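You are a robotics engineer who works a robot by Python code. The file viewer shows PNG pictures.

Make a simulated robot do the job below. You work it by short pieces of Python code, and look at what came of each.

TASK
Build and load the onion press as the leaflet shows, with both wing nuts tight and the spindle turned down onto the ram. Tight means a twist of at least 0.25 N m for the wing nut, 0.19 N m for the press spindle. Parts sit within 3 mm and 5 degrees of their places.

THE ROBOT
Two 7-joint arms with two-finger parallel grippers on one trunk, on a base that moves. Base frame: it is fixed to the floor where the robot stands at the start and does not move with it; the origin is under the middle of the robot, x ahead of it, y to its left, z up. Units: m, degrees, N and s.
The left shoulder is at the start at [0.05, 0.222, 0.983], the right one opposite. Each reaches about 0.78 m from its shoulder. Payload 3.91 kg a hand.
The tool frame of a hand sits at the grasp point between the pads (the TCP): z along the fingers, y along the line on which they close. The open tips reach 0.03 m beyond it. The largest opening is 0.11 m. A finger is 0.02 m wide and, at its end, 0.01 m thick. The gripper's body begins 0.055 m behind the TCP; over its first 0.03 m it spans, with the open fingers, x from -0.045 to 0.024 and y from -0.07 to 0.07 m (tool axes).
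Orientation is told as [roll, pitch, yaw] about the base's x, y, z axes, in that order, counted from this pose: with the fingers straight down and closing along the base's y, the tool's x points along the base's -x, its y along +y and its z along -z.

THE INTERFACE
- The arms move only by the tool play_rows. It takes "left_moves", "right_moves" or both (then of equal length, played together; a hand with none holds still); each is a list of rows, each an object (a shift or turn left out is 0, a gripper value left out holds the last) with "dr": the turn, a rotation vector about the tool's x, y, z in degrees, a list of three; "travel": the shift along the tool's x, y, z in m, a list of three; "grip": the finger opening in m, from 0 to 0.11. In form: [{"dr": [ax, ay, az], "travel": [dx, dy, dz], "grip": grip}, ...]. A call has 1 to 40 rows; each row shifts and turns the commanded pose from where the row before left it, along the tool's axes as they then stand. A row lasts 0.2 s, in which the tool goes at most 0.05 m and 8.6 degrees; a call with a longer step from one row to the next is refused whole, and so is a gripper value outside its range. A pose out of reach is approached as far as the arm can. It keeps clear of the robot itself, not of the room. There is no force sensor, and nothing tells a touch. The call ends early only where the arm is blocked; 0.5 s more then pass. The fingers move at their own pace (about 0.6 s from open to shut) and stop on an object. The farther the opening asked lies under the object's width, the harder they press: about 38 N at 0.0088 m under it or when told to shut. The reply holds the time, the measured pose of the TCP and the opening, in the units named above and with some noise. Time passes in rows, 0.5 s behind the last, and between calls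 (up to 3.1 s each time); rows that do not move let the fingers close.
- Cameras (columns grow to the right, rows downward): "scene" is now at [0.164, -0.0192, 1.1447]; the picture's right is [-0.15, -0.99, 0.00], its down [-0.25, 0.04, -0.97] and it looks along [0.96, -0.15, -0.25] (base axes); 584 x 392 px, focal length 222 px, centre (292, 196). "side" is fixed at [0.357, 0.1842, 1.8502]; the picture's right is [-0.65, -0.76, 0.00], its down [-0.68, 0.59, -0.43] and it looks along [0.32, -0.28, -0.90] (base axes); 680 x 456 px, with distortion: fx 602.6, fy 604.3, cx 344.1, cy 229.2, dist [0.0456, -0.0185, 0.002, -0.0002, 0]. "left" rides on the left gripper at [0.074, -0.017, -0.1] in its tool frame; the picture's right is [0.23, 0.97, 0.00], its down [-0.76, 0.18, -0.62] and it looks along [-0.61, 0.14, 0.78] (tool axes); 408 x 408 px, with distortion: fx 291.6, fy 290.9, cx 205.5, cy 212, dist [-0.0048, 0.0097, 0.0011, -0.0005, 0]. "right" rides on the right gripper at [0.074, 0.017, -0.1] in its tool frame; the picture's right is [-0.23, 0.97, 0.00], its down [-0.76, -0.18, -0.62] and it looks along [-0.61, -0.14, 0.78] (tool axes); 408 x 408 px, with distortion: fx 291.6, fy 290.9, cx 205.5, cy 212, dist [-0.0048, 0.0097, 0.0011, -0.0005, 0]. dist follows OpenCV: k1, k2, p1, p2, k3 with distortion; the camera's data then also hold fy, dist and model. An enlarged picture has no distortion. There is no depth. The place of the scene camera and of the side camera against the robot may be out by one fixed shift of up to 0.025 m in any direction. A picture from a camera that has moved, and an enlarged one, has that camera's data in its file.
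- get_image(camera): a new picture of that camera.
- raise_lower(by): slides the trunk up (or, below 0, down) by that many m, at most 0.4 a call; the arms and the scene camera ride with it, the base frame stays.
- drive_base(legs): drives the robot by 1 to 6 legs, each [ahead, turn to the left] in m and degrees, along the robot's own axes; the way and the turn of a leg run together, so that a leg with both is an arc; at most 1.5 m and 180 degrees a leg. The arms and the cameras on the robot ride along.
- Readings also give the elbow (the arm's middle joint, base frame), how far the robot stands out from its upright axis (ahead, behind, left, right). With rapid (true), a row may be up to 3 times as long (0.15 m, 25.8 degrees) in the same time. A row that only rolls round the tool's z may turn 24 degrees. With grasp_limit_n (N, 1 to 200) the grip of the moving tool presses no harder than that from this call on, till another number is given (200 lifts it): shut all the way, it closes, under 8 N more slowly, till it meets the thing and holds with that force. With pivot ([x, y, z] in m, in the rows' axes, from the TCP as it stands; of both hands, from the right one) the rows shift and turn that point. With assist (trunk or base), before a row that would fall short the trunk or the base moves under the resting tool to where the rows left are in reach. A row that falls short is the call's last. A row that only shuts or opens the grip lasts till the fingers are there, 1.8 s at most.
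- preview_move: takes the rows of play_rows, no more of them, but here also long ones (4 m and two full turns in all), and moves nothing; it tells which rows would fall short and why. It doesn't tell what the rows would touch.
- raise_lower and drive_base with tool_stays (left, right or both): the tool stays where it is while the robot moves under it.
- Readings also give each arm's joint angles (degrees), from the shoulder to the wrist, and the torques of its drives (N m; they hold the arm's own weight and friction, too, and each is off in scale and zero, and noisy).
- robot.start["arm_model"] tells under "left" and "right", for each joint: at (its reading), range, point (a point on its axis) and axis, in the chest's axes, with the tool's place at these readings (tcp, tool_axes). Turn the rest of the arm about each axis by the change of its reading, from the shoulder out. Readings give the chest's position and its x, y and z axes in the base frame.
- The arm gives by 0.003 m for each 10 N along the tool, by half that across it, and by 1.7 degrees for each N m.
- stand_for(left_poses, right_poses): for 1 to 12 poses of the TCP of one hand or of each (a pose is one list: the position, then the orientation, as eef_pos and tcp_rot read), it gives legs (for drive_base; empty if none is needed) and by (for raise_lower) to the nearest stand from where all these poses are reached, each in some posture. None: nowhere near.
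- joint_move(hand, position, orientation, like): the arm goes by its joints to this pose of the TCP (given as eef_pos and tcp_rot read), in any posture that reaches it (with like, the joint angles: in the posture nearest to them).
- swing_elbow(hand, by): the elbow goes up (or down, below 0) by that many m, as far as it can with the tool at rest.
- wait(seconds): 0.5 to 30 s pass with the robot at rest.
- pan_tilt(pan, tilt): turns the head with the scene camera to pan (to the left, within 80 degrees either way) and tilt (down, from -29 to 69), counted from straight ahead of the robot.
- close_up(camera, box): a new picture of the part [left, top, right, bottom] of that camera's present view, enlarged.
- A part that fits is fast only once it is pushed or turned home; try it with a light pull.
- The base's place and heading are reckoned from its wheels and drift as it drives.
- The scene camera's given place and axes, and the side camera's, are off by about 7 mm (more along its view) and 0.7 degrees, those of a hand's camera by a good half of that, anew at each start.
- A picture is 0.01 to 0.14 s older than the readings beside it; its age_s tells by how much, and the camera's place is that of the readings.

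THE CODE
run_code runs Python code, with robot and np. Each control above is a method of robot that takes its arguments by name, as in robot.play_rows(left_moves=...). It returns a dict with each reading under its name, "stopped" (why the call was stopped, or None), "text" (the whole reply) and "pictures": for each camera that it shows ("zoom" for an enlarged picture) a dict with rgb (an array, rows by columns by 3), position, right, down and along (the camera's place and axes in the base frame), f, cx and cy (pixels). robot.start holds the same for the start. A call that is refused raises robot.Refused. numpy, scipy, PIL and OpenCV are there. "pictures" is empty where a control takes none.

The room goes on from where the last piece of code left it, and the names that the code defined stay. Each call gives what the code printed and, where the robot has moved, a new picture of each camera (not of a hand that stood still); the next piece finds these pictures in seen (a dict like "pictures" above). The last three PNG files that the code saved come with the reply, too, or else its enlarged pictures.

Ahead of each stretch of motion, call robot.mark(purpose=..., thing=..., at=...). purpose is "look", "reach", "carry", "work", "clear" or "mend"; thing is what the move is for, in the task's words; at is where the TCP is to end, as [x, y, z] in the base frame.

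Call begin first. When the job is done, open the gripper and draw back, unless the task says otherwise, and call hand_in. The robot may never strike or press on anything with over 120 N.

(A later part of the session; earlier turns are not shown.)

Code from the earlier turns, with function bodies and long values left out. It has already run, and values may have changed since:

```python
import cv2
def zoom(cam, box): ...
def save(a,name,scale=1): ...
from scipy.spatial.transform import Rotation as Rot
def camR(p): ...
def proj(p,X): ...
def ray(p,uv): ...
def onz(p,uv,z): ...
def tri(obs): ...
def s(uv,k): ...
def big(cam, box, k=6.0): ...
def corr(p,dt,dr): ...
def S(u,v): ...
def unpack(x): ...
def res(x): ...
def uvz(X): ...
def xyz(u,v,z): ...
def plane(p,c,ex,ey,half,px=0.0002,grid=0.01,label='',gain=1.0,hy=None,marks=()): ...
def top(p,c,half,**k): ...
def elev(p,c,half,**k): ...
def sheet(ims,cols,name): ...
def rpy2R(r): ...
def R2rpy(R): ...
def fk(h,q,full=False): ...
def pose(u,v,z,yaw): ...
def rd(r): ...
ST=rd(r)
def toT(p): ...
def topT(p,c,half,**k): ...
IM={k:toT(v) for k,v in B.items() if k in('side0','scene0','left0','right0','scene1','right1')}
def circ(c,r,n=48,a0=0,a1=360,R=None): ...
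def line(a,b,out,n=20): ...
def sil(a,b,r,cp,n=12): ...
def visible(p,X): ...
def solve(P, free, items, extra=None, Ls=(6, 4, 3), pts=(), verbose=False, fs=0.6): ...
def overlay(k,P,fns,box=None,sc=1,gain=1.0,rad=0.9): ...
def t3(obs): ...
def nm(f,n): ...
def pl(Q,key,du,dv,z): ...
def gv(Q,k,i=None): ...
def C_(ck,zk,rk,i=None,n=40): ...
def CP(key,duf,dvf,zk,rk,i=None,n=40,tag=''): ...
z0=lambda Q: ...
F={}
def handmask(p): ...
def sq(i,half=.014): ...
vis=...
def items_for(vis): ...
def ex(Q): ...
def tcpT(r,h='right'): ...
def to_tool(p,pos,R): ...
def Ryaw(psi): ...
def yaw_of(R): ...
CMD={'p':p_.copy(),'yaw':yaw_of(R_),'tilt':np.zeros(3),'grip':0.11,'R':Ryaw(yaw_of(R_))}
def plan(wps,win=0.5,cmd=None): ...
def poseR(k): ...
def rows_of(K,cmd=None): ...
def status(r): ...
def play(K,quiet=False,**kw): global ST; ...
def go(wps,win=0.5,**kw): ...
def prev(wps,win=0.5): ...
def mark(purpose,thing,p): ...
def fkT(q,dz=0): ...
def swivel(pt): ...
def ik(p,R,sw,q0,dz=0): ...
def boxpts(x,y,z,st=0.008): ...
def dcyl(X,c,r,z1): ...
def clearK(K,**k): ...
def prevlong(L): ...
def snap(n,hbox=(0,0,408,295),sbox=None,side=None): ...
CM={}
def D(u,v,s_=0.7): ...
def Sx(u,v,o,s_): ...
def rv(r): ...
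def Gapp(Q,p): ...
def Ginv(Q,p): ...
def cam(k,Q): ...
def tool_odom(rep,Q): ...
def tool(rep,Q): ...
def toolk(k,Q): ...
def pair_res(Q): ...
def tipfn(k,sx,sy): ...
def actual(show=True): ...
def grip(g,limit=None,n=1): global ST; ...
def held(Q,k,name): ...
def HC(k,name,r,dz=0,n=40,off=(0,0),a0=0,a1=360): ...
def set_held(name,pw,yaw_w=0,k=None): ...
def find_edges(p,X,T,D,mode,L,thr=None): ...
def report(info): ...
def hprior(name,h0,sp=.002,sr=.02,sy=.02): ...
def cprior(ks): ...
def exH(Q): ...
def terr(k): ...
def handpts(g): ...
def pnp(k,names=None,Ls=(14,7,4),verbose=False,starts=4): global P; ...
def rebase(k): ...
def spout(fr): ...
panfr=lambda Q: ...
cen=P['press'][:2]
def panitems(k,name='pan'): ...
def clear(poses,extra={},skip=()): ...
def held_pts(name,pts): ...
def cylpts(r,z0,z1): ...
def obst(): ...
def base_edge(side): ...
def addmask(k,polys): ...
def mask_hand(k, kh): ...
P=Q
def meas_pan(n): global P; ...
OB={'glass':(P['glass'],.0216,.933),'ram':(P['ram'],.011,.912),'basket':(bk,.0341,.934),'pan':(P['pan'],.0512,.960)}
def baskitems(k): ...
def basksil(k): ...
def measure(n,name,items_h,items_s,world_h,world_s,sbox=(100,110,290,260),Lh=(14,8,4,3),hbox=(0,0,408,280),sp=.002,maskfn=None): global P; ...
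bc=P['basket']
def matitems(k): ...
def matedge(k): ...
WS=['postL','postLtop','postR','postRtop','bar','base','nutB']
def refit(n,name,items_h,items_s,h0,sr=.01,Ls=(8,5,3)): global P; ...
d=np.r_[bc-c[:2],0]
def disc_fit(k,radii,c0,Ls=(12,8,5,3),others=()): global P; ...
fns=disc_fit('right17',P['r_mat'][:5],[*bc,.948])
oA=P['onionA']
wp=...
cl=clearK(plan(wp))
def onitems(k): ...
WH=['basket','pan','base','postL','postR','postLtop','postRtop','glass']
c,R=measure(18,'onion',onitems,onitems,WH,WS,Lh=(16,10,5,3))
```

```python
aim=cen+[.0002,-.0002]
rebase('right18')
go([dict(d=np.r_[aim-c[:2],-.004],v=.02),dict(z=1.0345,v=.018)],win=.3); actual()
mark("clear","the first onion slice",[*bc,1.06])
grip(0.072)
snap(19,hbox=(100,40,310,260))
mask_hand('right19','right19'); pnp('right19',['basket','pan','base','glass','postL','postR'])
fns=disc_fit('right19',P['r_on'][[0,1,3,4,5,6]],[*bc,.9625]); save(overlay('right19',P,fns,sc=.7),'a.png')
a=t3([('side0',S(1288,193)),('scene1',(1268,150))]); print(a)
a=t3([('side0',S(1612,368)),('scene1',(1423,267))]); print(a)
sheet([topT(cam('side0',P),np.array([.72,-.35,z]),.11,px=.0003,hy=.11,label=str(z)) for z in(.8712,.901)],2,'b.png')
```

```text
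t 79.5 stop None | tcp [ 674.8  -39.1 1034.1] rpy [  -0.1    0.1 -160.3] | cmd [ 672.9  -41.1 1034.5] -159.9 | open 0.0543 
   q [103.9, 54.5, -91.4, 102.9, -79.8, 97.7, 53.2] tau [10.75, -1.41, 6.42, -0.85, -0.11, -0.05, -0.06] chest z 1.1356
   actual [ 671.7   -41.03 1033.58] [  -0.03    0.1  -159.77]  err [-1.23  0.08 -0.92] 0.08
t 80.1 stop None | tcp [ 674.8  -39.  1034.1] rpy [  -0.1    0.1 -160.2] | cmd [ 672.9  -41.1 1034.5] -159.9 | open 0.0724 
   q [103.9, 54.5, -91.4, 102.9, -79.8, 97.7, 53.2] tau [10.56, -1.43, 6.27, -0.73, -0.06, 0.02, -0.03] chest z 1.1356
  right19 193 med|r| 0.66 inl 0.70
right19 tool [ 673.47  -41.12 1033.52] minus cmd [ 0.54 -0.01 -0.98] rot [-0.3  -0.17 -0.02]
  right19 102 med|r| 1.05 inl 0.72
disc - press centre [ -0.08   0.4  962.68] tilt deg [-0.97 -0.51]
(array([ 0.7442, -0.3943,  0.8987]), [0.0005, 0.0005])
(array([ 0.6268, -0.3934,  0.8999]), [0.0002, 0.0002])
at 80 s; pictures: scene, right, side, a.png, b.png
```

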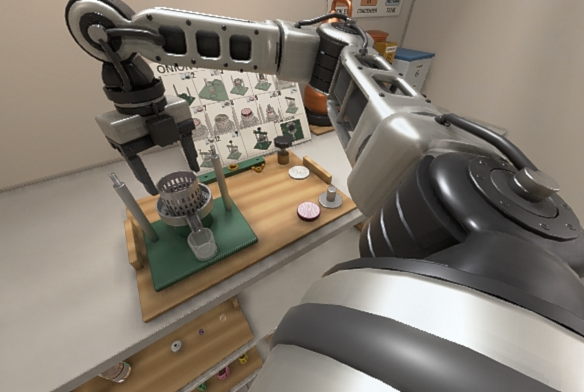

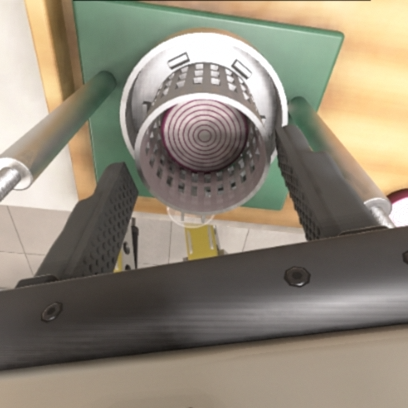

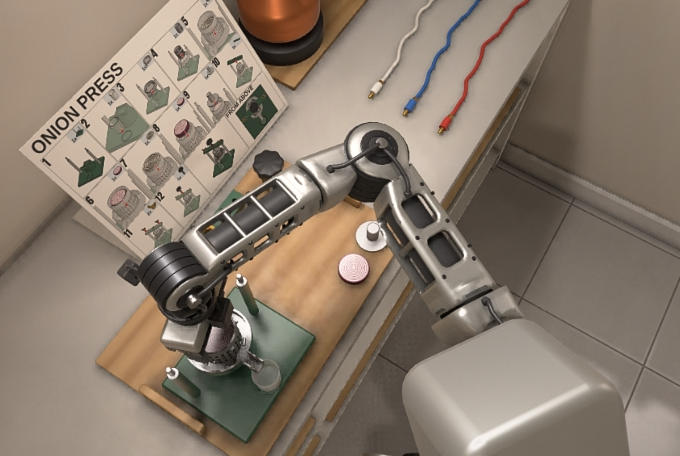

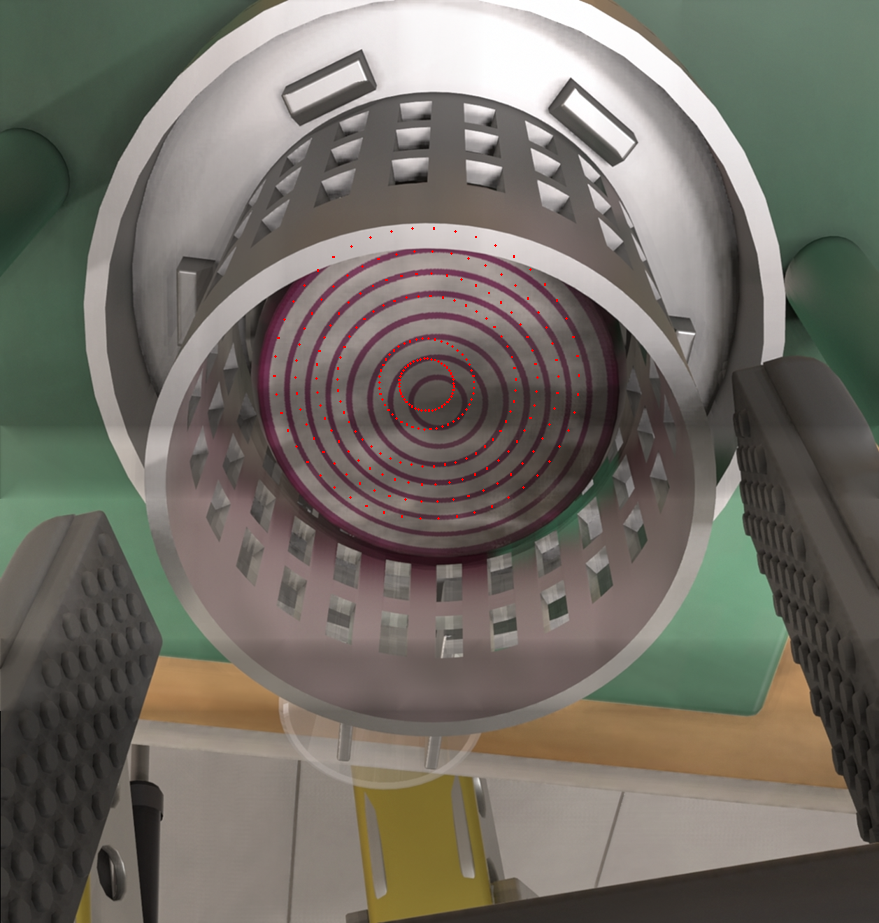

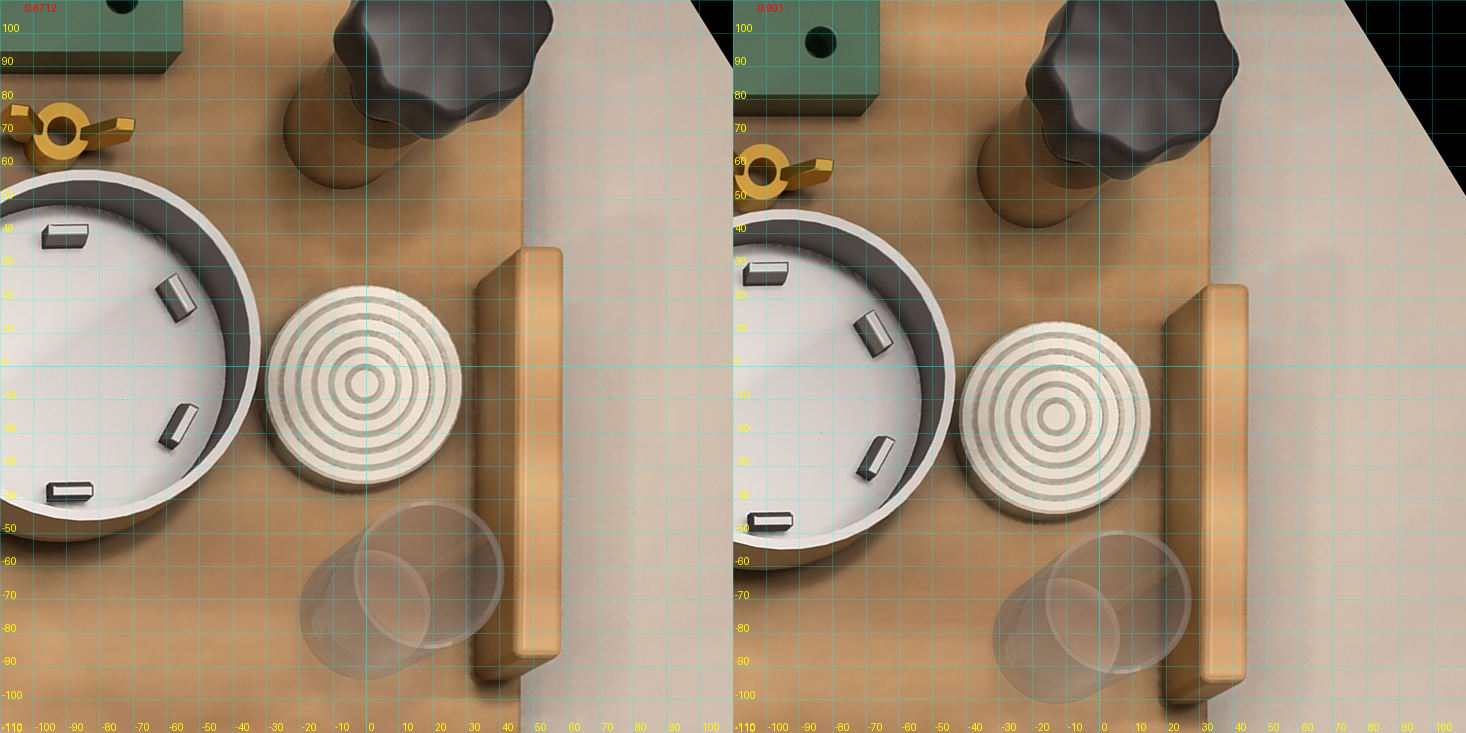

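```python
c0=onz(cam('right19',P),D(435,402),.9627); print((c0-[*cen,0])*1000)
fns=disc_fit('right19',P['r_on'][[0,1,2,3,4,5,6]],c0,Ls=(7,5,3)); 
Q,info=solve(P,['basket','pan'],items_for({'right19':['basket','pan']}),None,Ls=(6,4,3)); report(info); print((Q['basket']-cen)*1000,(Q['pan']-cen)*1000)
save(overlay('right19',P,fns+[f[0] for n in('basket','pan','base','postL','postR') for f in F[n]],sc=1),'a.png')
```

```text
[ -2.5311  -1.1183 962.7   ]
  right19 327 med|r| 0.13 inl 1.00
disc - press centre [ -2.28  -1.53 963.35] tilt deg [-0.93 -1.01]
  right19 150 med|r| 0.40 inl 0.97
[ 0.5824 -0.6373] [ 0.7829 -0.6471]
at 80 s; pictures: a.png
```

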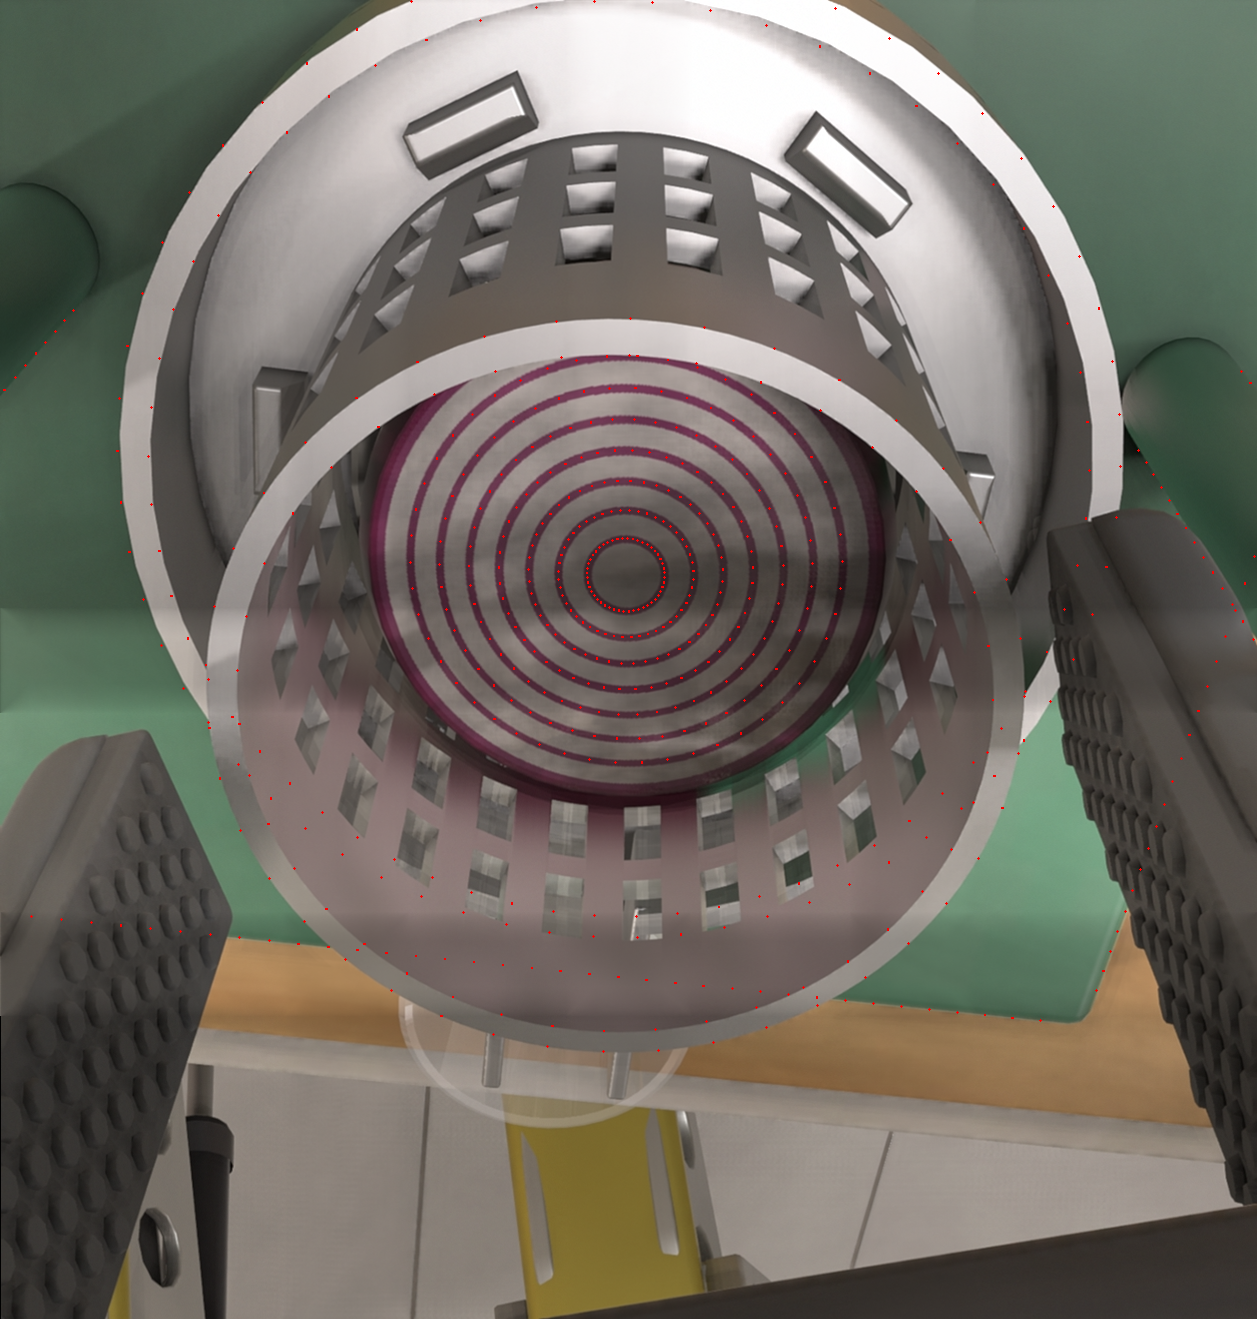

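```python
snap(20,hbox=(0,0,408,280),sbox=(100,110,290,260)); mask_hand('right20','right20'); mask_hand('scene20','right20')
pnp('scene20',WS); pnp('right20',WH)
vis['scene20']=WS+['basket','pan']; vis['scene15']=['postL','postLtop','postR','postRtop','base','onionB','basket']
ks=['right16','right18','right20']
Q,info=solve(P,['basket','pan','z_bask','z_pan']+['c_'+k for k in ks],items_for({k:vis[k] for k in ks+['scene20','scene15']}),cprior(ks),Ls=(5,3)); report(info)
print((Q['basket']-cen)*1000,(Q['pan']-cen)*1000,Q['z_bask'],Q['z_pan']); P=Q; terr('right20')
for m,r in zip(info['M'],info['r']):
    if m[0]=='right20': print('   ',m[1].nm,len(r),'inl %.2f'%np.mean(abs(r)<1.5),'med %.2f'%np.median(r))
fns=disc_fit('right20',P['r_on'],P['disc'][:3],Ls=(7,5,3)); print('to basket',(P['disc'][:2]-P['basket'])*1000)
save(overlay('right20',P,fns+[f[0] for n in WH for f in F[n]],sc=.6),'a.png')
```

```text
scene20 502 med|r| 0.17 inl 0.95
  right20 332 med|r| 0.61 inl 0.75
right20 tool [ 673.07  -40.9  1033.48] minus cmd [ 0.14  0.21 -1.02] rot [-0.2  -0.11 -0.03]
  right16 314 med|r| 0.35 inl 0.94
  right18 315 med|r| 0.34 inl 0.93
  right20 341 med|r| 0.35 inl 0.91
  scene15 527 med|r| 0.11 inl 0.97
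  scene20 676 med|r| 0.17 inl 0.95
[ 0.3529 -0.5104] [ 0.5015 -0.4862] 1.0028492563334959 0.9596966927420548
right20 tool [ 673.1   -40.93 1033.54] minus cmd [ 0.17  0.18 -0.96] rot [-0.21 -0.12 -0.04]
    basket:r_bask0 38 inl 0.97 med -0.14
    basket:r_bask1 40 inl 0.78 med 0.40
    pan:r_pan0 41 inl 0.98 med -0.17
    pan:r_pan1 37 inl 0.95 med 0.51
    baseF 12 inl 1.00 med 0.24
    baseL 26 inl 1.00 med 0.36
    baseR 16 inl 0.94 med 0.05
    postLsil 59 inl 1.00 med -0.17
    postRsil 33 inl 1.00 med -0.20
    presspostL:r_shtopNone 11 inl 0.36 med -0.21
    postLstud 6 inl 1.00 med -0.43
    presspostR:r_shtopNone 5 inl 0.60 med -1.06
    glass:r_glNone 17 inl 0.47 med 1.56
  right20 327 med|r| 0.13 inl 1.00
disc - press centre [ -2.55  -1.41 963.36] tilt deg [-0.92 -1.22]
to basket [-2.9038 -0.9024]
at 80 s; pictures: a.png
```

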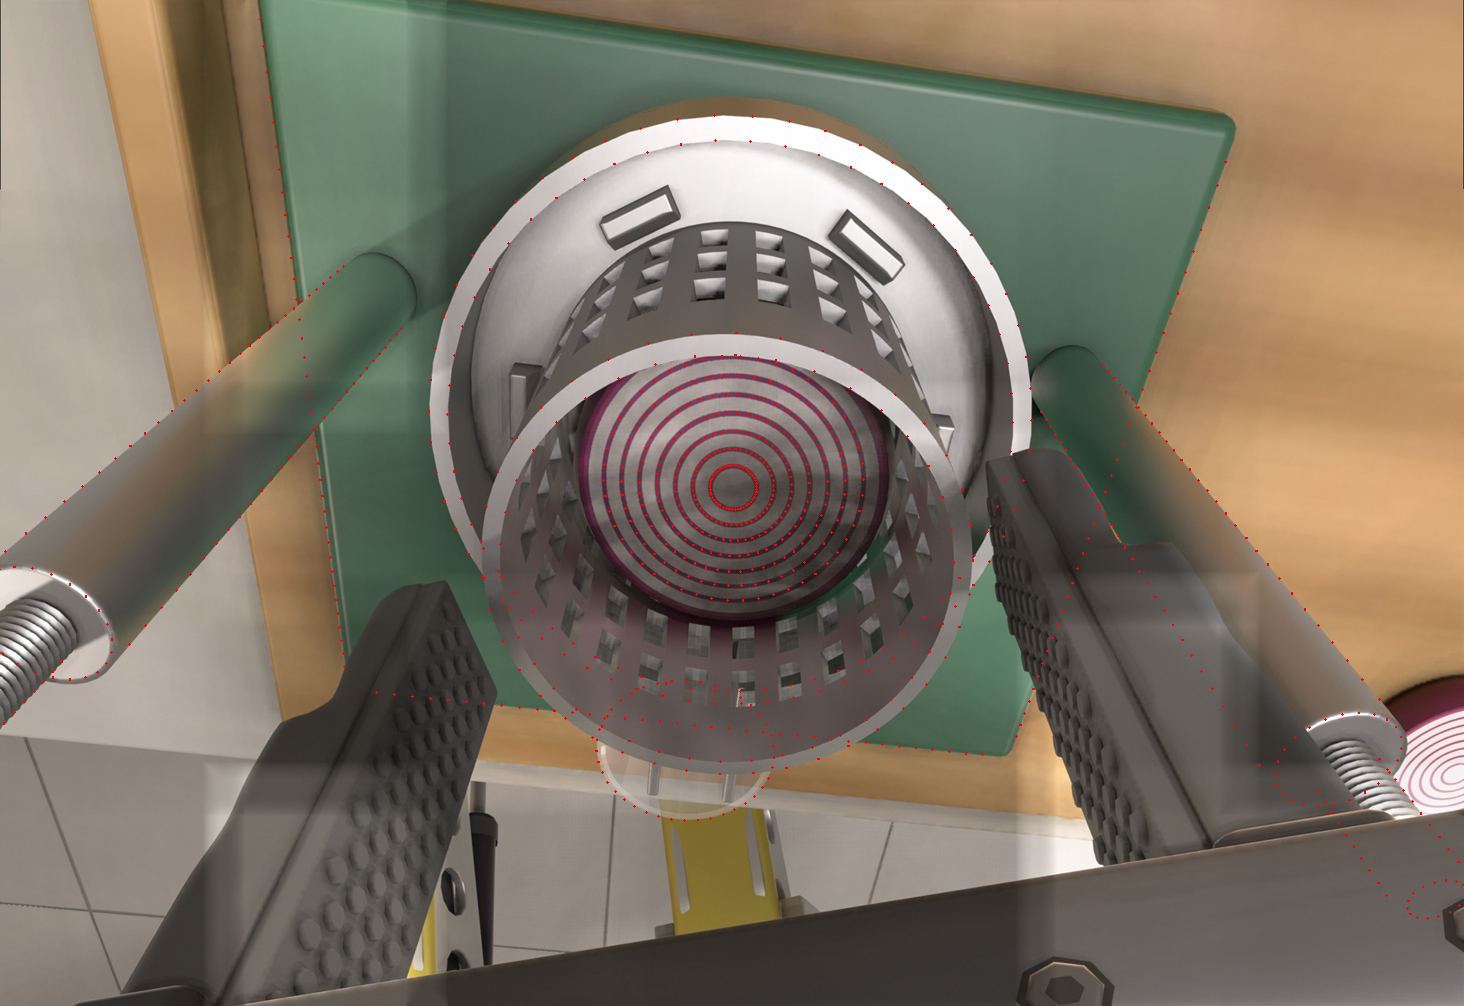

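```python
r=robot.wait(seconds=0.7); ST=rd(r); status(r)
snap(21,hbox=(0,0,408,280)); mask_hand('right21','right21'); pnp('right21',WH)
fns=disc_fit('right21',P['r_on'],P['disc'][:3],Ls=(9,5,3)); print('to basket',(P['disc'][:2]-P['basket'])*1000)
save(overlay('right21',P,fns,(750,500,1700,1350),sc=1),'a.png')
```

```text
t 80.9 stop None | tcp [ 674.8  -39.1 1034.1] rpy [  -0.1    0.1 -160.2] | cmd [ 672.9  -41.1 1034.5] -159.9 | open 0.0724 
   q [103.9, 54.5, -91.4, 102.9, -79.8, 97.7, 53.2] tau [10.94, -1.2, 6.26, -0.67, -0.07, 0.02, -0.03] chest z 1.1356
  right21 347 med|r| 0.39 inl 0.89
right21 tool [ 673.09  -40.93 1033.54] minus cmd [ 0.16  0.17 -0.96] rot [-0.21 -0.13 -0.04]
  right21 327 med|r| 0.14 inl 1.00
disc - press centre [ -3.26  -1.26 962.69] tilt deg [ 0.03 -0.11]
to basket [-3.6128 -0.7491]
at 81 s; pictures: scene, side, a.png
```

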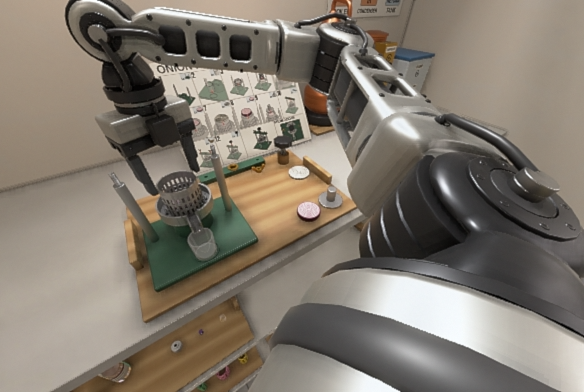

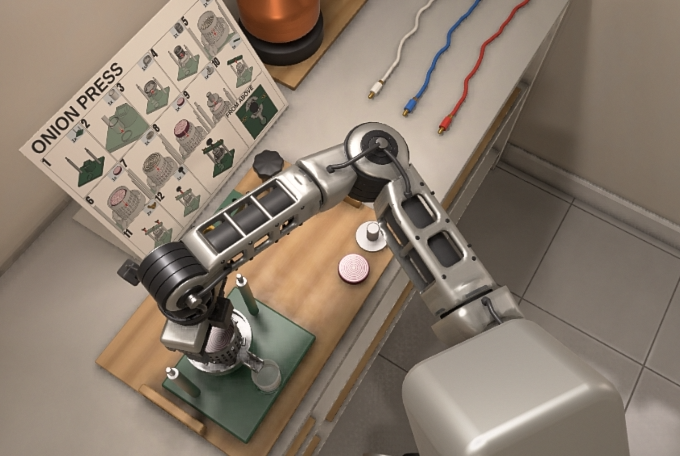

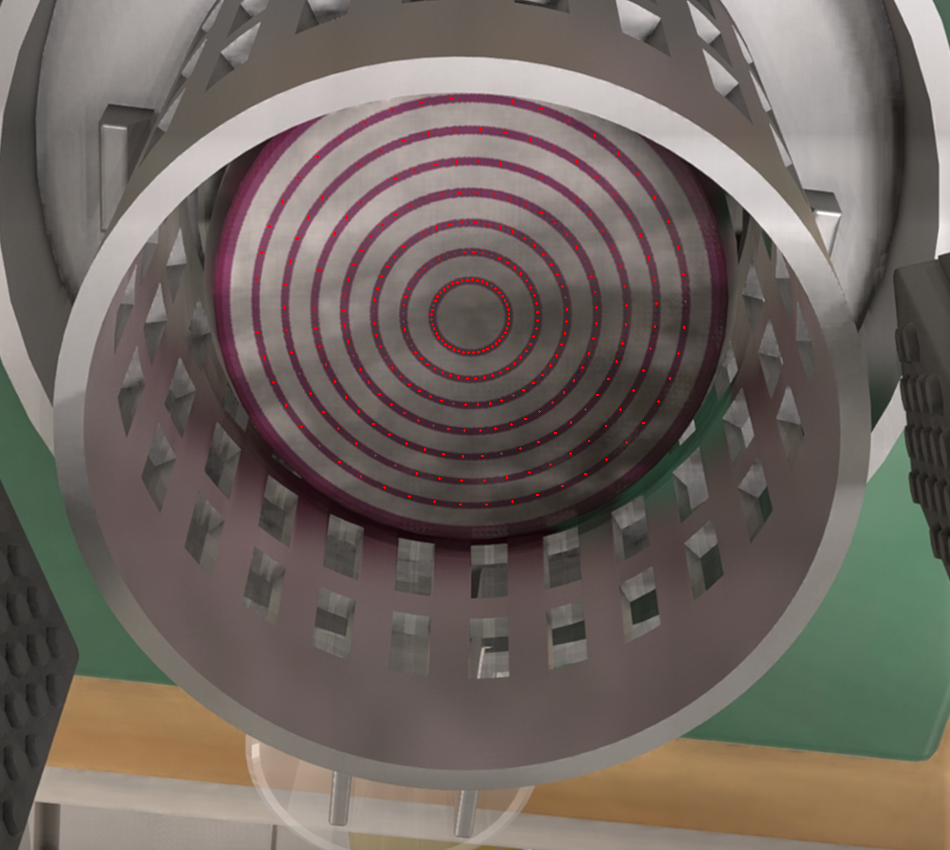

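```python
p,R=toolk('right20',P)
im1=plane(cam('scene20',P),p+R@[-.010,0,-.02],-R[:,1],-R[:,2],.08,px=.0002,grid=.005,gain=1.8,hy=.06,label='x=-10')
im2=topT(cam('right21',P),np.array([*cen,.9482]),.036,px=.0001,grid=.005,gain=1.8,label='mat level')
sheet([im1,im2],2,'a.png')
a=t3([('side0',S(1055,165)),('scene0',(1153,139)),('scene1',(1128,50))]); print(a)
sheet([topT(cam('side0',P),np.array([.791,-.343,.949]),.035,px=.0001,grid=.005,gain=1.6),elev(cam('scene0',P),np.array([.791,-.343,.915]),.035,px=.0001,grid=.005,gain=1.6,hy=.05)],2,'b.png')
```

```text
Traceback (most recent call last):
  File "code58", line 6, in <module>
    a=t3([('side0',S(1055,165)),('scene0',(1153,139)),('scene1',(1128,50))]); print(a)
                   ~^^^^^^^^^^
  File "code7", line 6, in S
    def S(u,v): return ((u+.5)*ks-.5,(v+.5)*ks-.5)
                        ~~~~~~^~~
TypeError: can't multiply sequence by non-int of type 'float'
at 81 s; pictures: a.png
```

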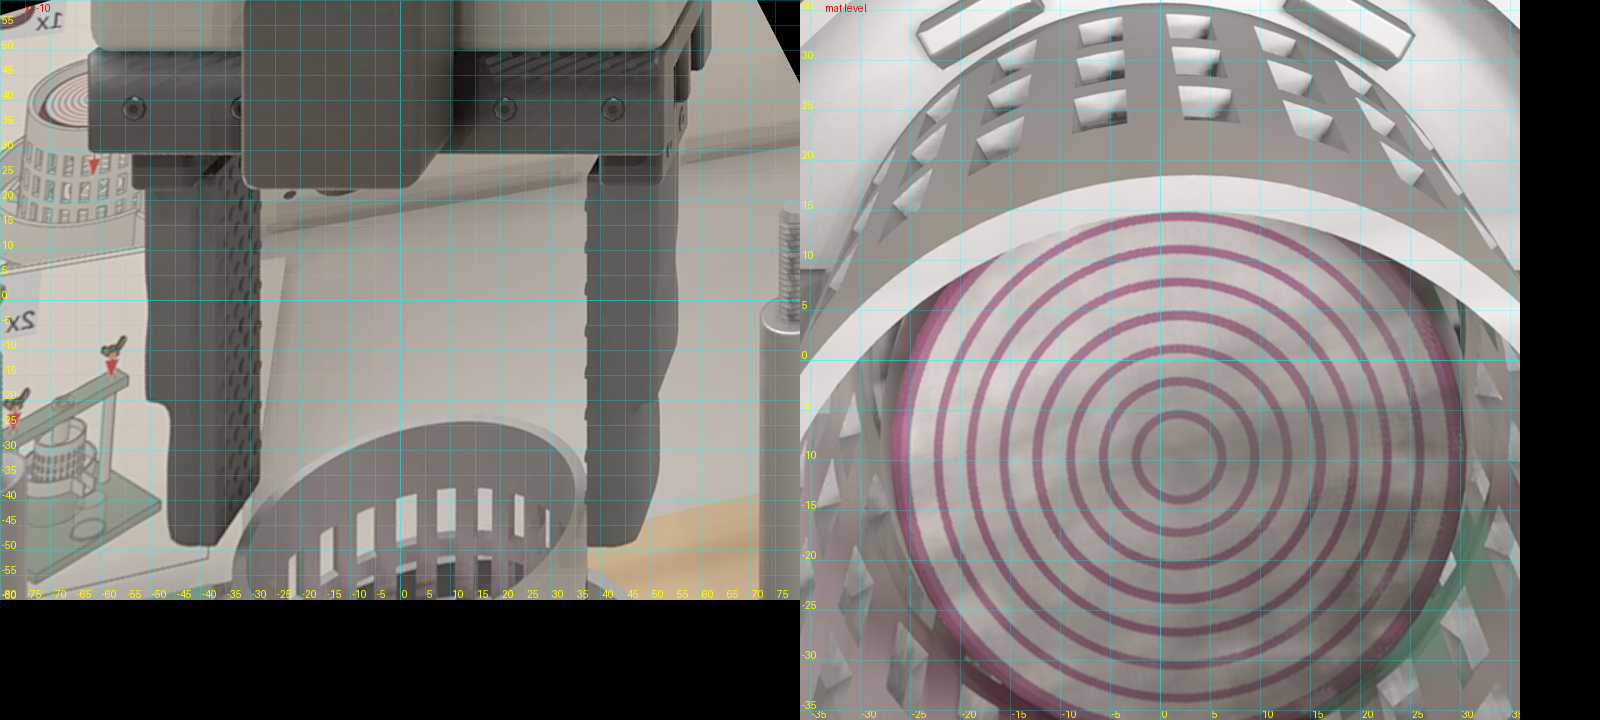

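```python
def S(u,v): return ((u+.5)*1976/1960-.5,(v+.5)*1976/1960-.5)
def handpts(g):
    L=[boxpts((-.01,.01),(g/2,g/2+.012),(0.001,.03),.004),boxpts((-.01,.01),(-g/2-.012,-g/2),(0.001,.03),.004),
       boxpts((-.011,.011),(g/2,g/2+.016),(-.042,.001),.005),boxpts((-.011,.011),(-g/2-.016,-g/2),(-.042,.001),.005),
       boxpts((-.013,.013),(g/2,g/2+.018),(-.055,-.042),.005),boxpts((-.013,.013),(-g/2-.018,-g/2),(-.055,-.042),.005),
       boxpts((-.024,.024),(-.058,.058),(-.105,-.055)),boxpts((-.045,-.02),(-.018,.018),(-.105,-.057)),boxpts((.06,.105),(-.003,.04),(-.135,-.088))]
    return np.vstack(L)
HELD=None; OB.pop('nutA',None); bc=P['basket']; OB['basket']=(bc,.0341,P['z_bask'])
on=P['disc'][:2].copy(); CMD['p'][2]-=.0005
start=on+[.0005,0]
wp=[dict(z=1.040,v=.03),dict(yaw=-135,grip=.0,t=.6),dict(p=[*start,1.02],yaw=-125,v=.06),dict(z=.9955,v=.05)]
K=plan(wp,win=.4); print(clearK(K,skip=('basket',))); print(K[:,[2,3,4]].round(3))
```

```text
{'postL': 19, 'studL': 23, 'postR': 19, 'studR': 23, 'ped': 28, 'pan': 6}
[[   1.035 -159.853    0.072]
 [   1.038 -158.273    0.067]
 [   1.04  -153.356    0.053]
 [   1.04  -145.92     0.032]
 [   1.039 -138.561    0.012]
 [   1.033 -132.093    0.002]
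 [   1.023 -127.375    0.   ]
 [   1.013 -125.196    0.   ]
 [   1.004 -125.       0.   ]
 [   0.998 -125.       0.   ]
 [   0.996 -125.       0.   ]]
at 81 s; pictures: none, as the robot has not moved
```

```python
mark("mend","the first onion slice",[*start,.9915])
go([dict(z=1.039,v=.03),dict(p=[*start,1.039],yaw=-125,grip=.0,t=.8)],win=.3)
assert ST['right_opening']<.03
go([dict(z=1.01,v=.07),dict(z=.9955,v=.04)],win=.3); actual()
snap(22,hbox=(0,0,408,280)); mask_hand('right22','right22'); pnp('right22',['basket','pan','base','postL'])
save(overlay('right22',P,fns+[f[0] for n in WH for f in F[n]],sc=.55),'a.png')
```

```text
t 82.8 stop None | tcp [ 670.8  -39.3 1039.7] rpy [   0.     0.2 -125.3] | cmd [ 669.6  -42.3 1039. ] -125.0 | open 0.0335 
   q [104.9, 54.7, -91.0, 103.3, -79.0, 98.6, 18.7] tau [10.32, -0.99, 6.57, -0.73, -0.1, 0.0, -0.08] chest z 1.1338
Traceback (most recent call last):
  File "code60", line 4, in <module>
    assert ST['right_opening']<.03
           ^^^^^^^^^^^^^^^^^^^^^^^
AssertionError
at 83 s; pictures: scene, right, side
```

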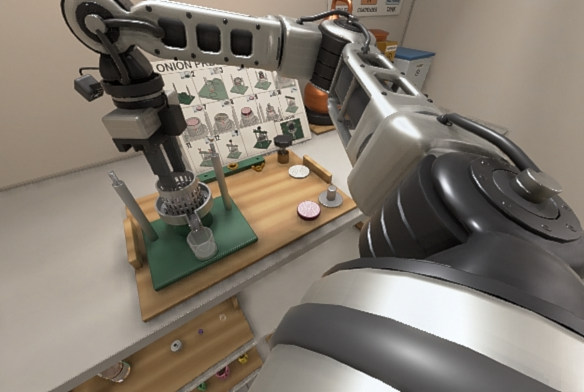

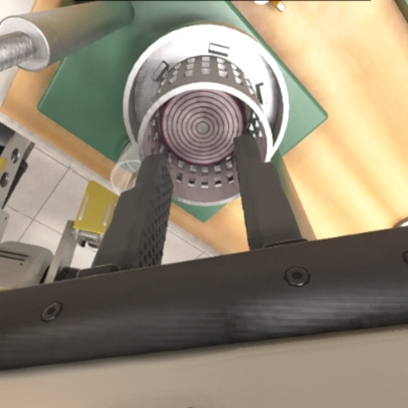

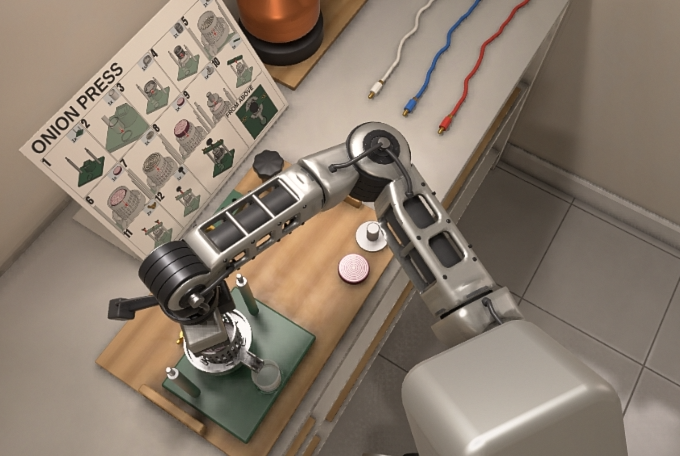

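```python
grip(0.0); assert ST['right_opening']<.02
go([dict(z=1.01,v=.07),dict(z=.9955,v=.04)],win=.3); actual()
snap(22,hbox=(0,0,408,280)); mask_hand('right22','right22'); pnp('right22',['basket','pan','base','postL'])
save(overlay('right22',P,fns+[f[0] for n in WH for f in F[n]],sc=.55),'a.png')
```

```text
t 84.3 stop None | tcp [ 670.9  -39.4 1039.7] rpy [   0.     0.2 -125.3] | cmd [ 669.6  -42.3 1039. ] -125.0 | open 0.0 
   q [104.9, 54.7, -91.0, 103.3, -79.0, 98.6, 18.7] tau [10.52, -1.38, 6.45, -0.76, -0.06, -0.02, -0.04] chest z 1.1338
t 85.8 stop None | tcp [670.3 -40.7 995.4] rpy [   0.     0.2 -125.3] | cmd [669.6 -42.3 995.5] -125.0 | open 0.0 
   q [100.1, 55.9, -92.8, 105.6, -83.0, 93.6, 19.0] tau [10.55, -0.52, 6.24, -0.33, -0.09, -0.03, -0.03] chest z 1.1338
   actual [667.97 -41.01 996.22] [   0.03    0.25 -124.91]  err [-1.68  1.24  0.72] 0.09
  right22 235 med|r| 0.51 inl 0.94
right22 tool [669.79 -42.72 996.26] minus cmd [ 0.14 -0.47  0.76] rot [-0.2   0.01  0.1 ]
at 86 s; pictures: scene, right, side, a.png
```

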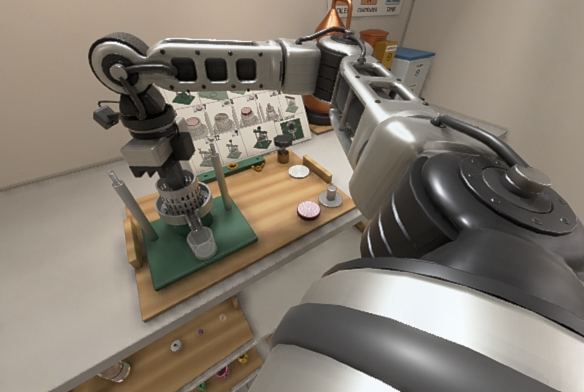

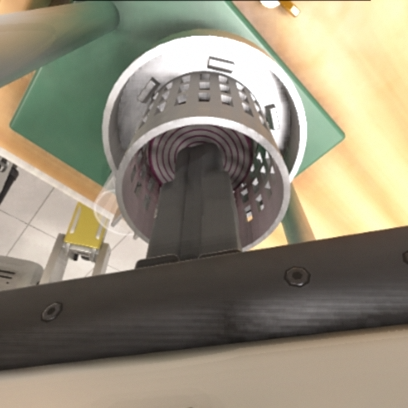

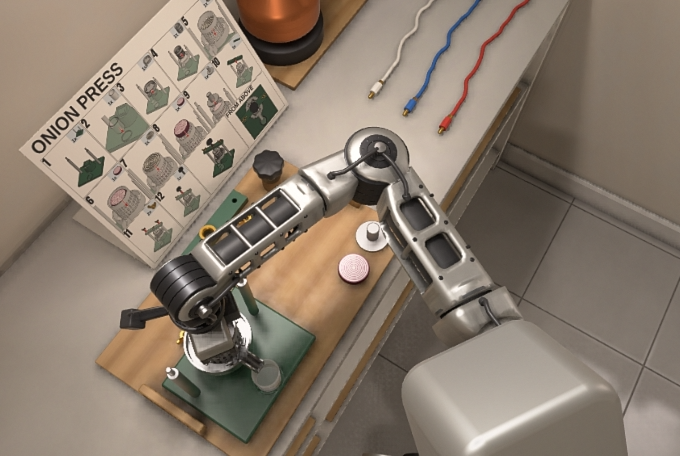

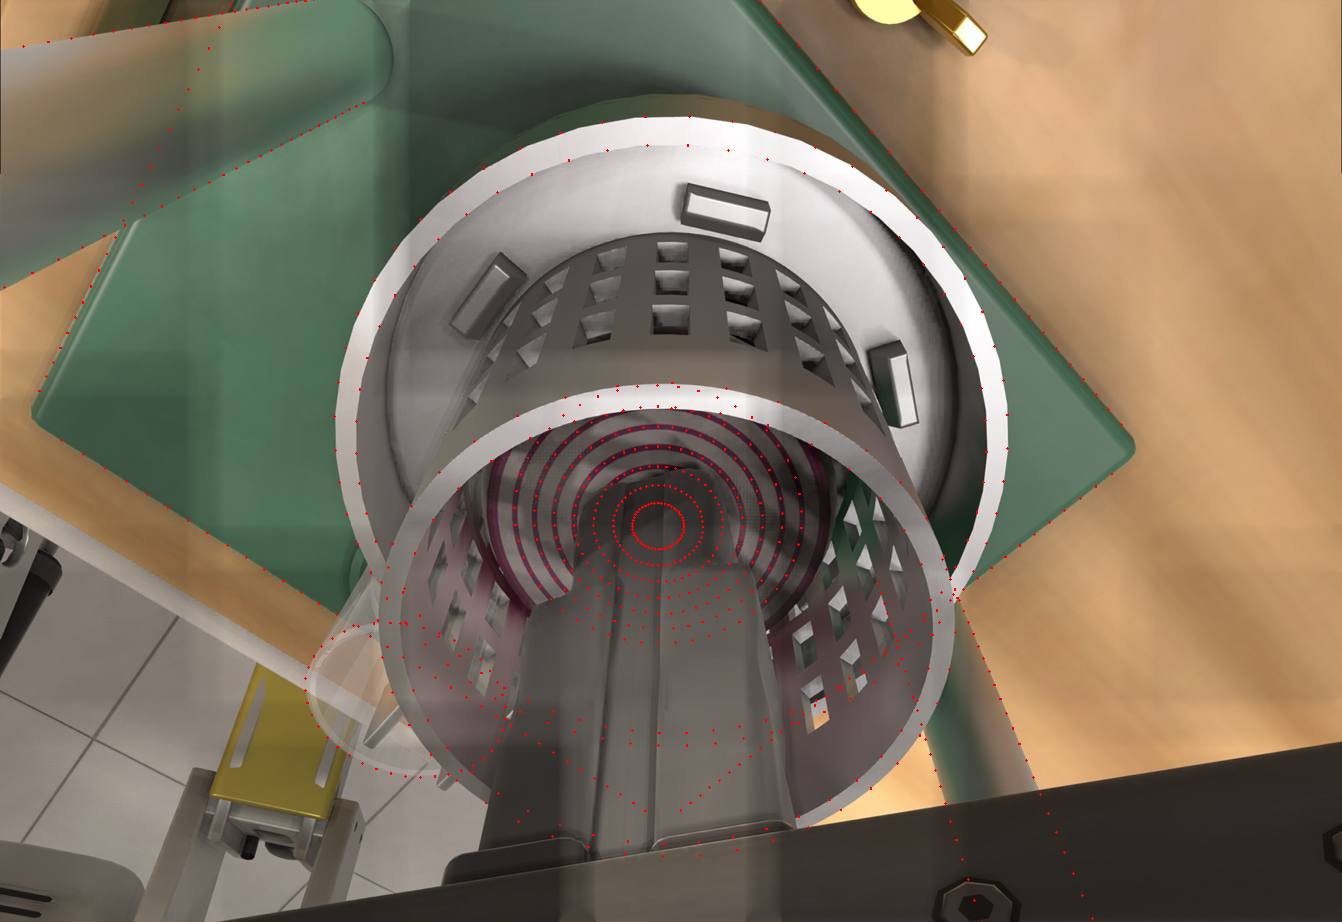

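```python
rebase('right22')
go([dict(d=[0,0,-.0053],v=.015),dict(t=.2),dict(d=[.0029,.0011,0],v=.007),dict(t=.2),dict(d=[0,0,.006],v=.02)],win=.2); actual()
def disc_fit(k,radii,c0,Ls=(12,8,5,3),grid=1.5):
    global P
    P['disc']=np.r_[c0,0,0]; d0=P['disc'].copy(); pp=cam(k,P); old=IM[k]['mask']
    mm=np.ones(pp['rgb'].shape[:2],np.uint8); cv2.fillConvexPoly(mm,cv2.convexHull(proj(pp,circ([*P['basket'],P['z_bask']],.030,60)[0]).astype(np.int32)),0); IM[k]['mask']=mm|old
    fns=[nm(lambda Q,cp,r=r:circ(Q['disc'][:3],r,60,R=rv([*Q['disc'][3:],0])),'disc') for r in radii]; best=None
    for du in(-2,-1,0,1,2):
      for dv in(-2,-1,0,1,2):
        Q=dict(P); Q['disc']=d0+[du*grid/1e3,dv*grid/1e3,0,0,0]
        Q,info=solve(Q,['disc'],[(k,f,'dark',.7) for f in fns],lambda Q:[(Q['disc']-d0)[:2]/.004,(Q['disc']-d0)[2:3]/.0005,Q['disc'][3:]/.01],Ls=Ls); n_=(abs(np.concatenate(info['r']+[[9]]))<1.0).sum()
        if best is None or n_>best[0]: best=(n_,Q,info)
    P=best[1]; report(best[2]); print('disc - press centre',np.round((P['disc'][:3]-[*cen,0])*1000,2),'tilt deg',np.degrees(P['disc'][3:]).round(2),'to basket',np.round((P['disc'][:2]-P['basket'])*1000,2)); IM[k]['mask']=old
    return fns
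snap(23,hbox=(0,0,408,280)); mask_hand('right23','right23'); pnp('right23',['basket','pan','base','postL'])
fns=disc_fit('right23',P['r_on'],[*(cen+[-.0015,-.0005]),.9627],Ls=(8,4,3))
save(overlay('right23',P,fns+[f[0] for n in WH for f in F[n]],sc=.55),'a.png')
```

```text
t 87.8 stop None | tcp [675.1 -39.5 995.9] rpy [   0.     0.1 -125.3] | cmd [672.7 -41.6 997. ] -124.9 | open 0.0 
   q [99.9, 55.5, -92.7, 104.6, -83.1, 93.7, 18.6] tau [11.01, -0.68, 6.55, -0.37, -0.03, 0.0, -0.08] chest z 1.1338
   actual [673.56 -42.34 996.69] [  -0.      0.13 -124.76]  err [ 0.87 -0.72 -0.27] 0.13
  right23 114 med|r| 0.99 inl 0.69
right23 tool [672.35 -41.38 995.89] minus cmd [-0.34  0.24 -1.06] rot [ 0.04  0.22 -0.19]
  right23 43 med|r| 0.28 inl 1.00
disc - press centre [ -0.74  -0.31 963.62] tilt deg [ 0.02 -0.05] to basket [-1.09  0.2 ]
at 88 s; pictures: scene, right, side, a.png
```

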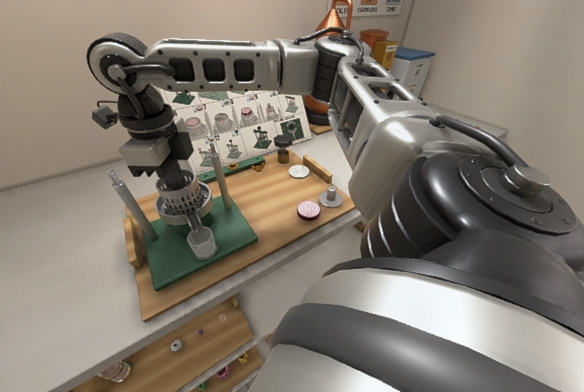

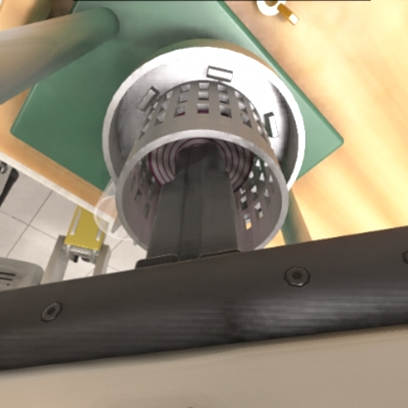

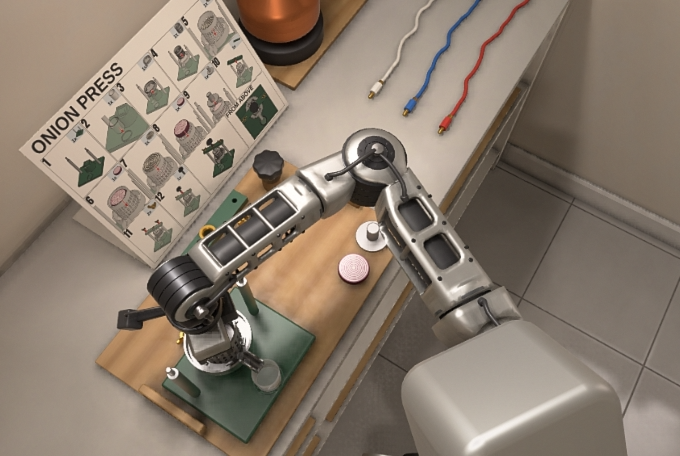

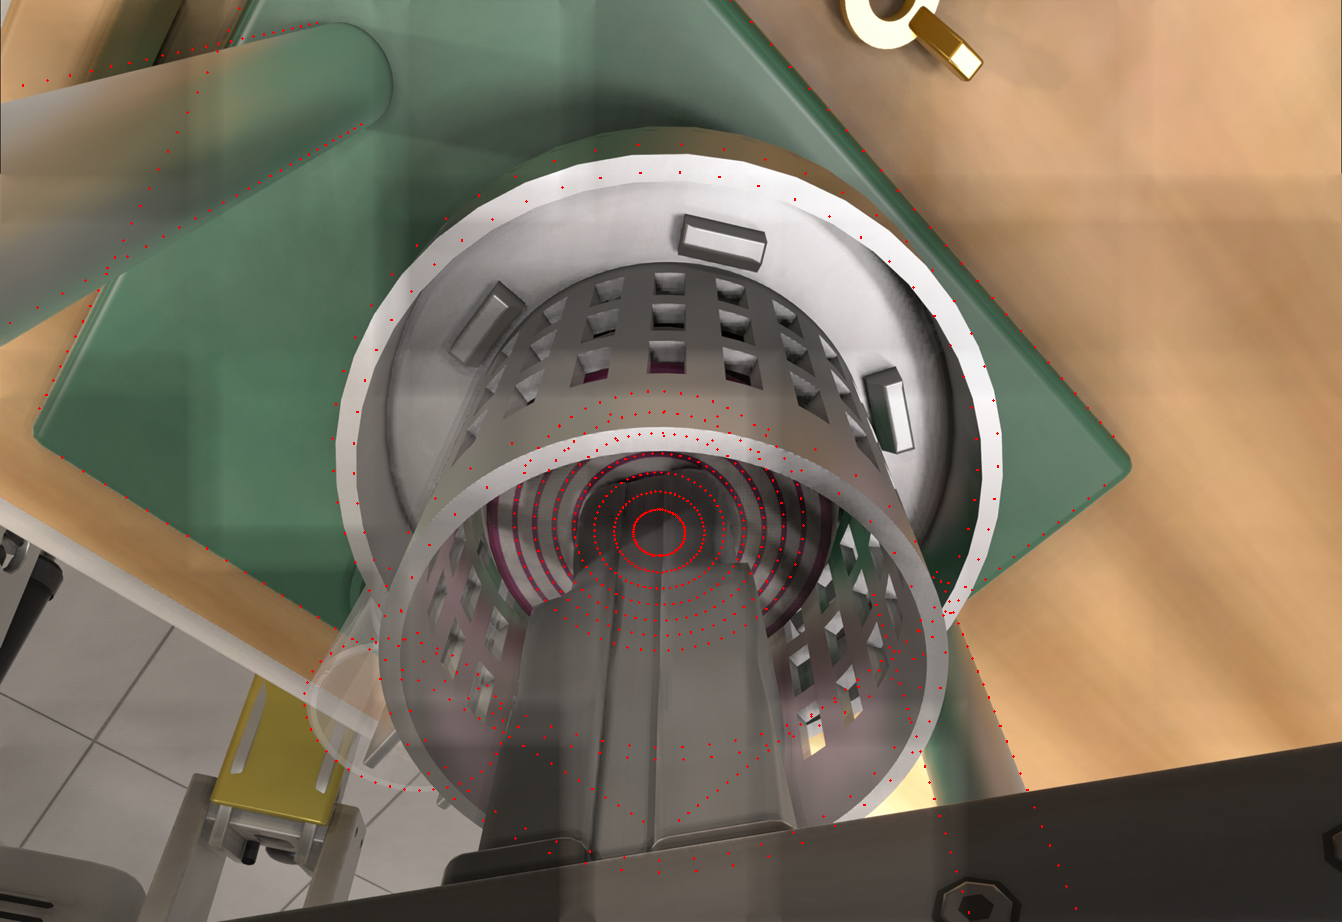

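```python
def pnp(k,names=None,Ls=(40,20,10,5,3),verbose=False,starts=4):
    global P
    if names is not None: vis[k]=names
    its=items_for({k:vis[k]})
    if not k.startswith('right'):
        c0=P['c_'+k].copy(); P,info=solve(P,['c_'+k],its,lambda Q:[(Q['c_'+k]-c0)[:3]/.0007,(Q['c_'+k]-c0)[3:]/.0005],Ls=(5,3),verbose=verbose); report(info); return
    Q=dict(P); Q['c_'+k]=np.zeros(6); dc=CM[k]['p']-toolk(k,Q)[0]; best=None; rng=np.random.default_rng(0)
    for i,d in enumerate([dc*0.5,dc,np.zeros(3)]+[dc*.5+rng.normal(size=3)*.001 for _ in range(3)]):
      for L_ in (Ls,(14,7,4,3)):
        Q=dict(P); Q['c_'+k]=np.r_[d,0,0,0]; Q,info=solve(Q,['c_'+k],its,cprior([k]),Ls=L_); r=np.concatenate(info['r']+[[9]]); sc_=(abs(r)<1.2).sum()
        if best is None or sc_>best[0]: best=(sc_,Q,info)
    P=best[1]; report(best[2])
    if verbose:
        for m,r in zip(best[2]['M'],best[2]['r']): print('   ',m[1].nm,len(r),'inl %.2f'%np.mean(abs(r)<1.5),'med %.2f'%np.median(r))
    return terr(k)
pnp('right23',['basket','pan','base','postL','nutA'],verbose=True)
fns=disc_fit('right23',P['r_on'],[*(cen+[-.0015,-.0005]),.9627],Ls=(8,4,3))
save(overlay('right23',P,fns+[f[0] for n in WH for f in F[n]],sc=.55),'a.png')
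```

```text
right23 254 med|r| 0.57 inl 0.96
    basket:r_bask0 23 inl 1.00 med -0.62
    basket:r_bask1 26 inl 0.96 med 0.61
    pan:r_pan0 39 inl 0.87 med -0.57
    pan:r_pan1 38 inl 0.95 med 0.34
    baseF 17 inl 1.00 med -0.49
    baseB 24 inl 1.00 med 0.19
    baseL 11 inl 1.00 med 0.91
    baseR 13 inl 0.92 med 0.11
    postLsil 48 inl 1.00 med -0.61
    nutA:r_hub0 6 inl 1.00 med 0.64
    nutA:r_hub1 9 inl 1.00 med 1.21
right23 tool [672.88 -40.46 994.81] minus cmd [ 0.2   1.16 -2.15] rot [-0.22 -0.06 -0.05]
  right23 24 med|r| 0.14 inl 1.00
disc - press centre [ -0.38   0.6  962.72] tilt deg [-0.03 -0.02] to basket [-0.73  1.11]
at 88 s; pictures: a.png
```

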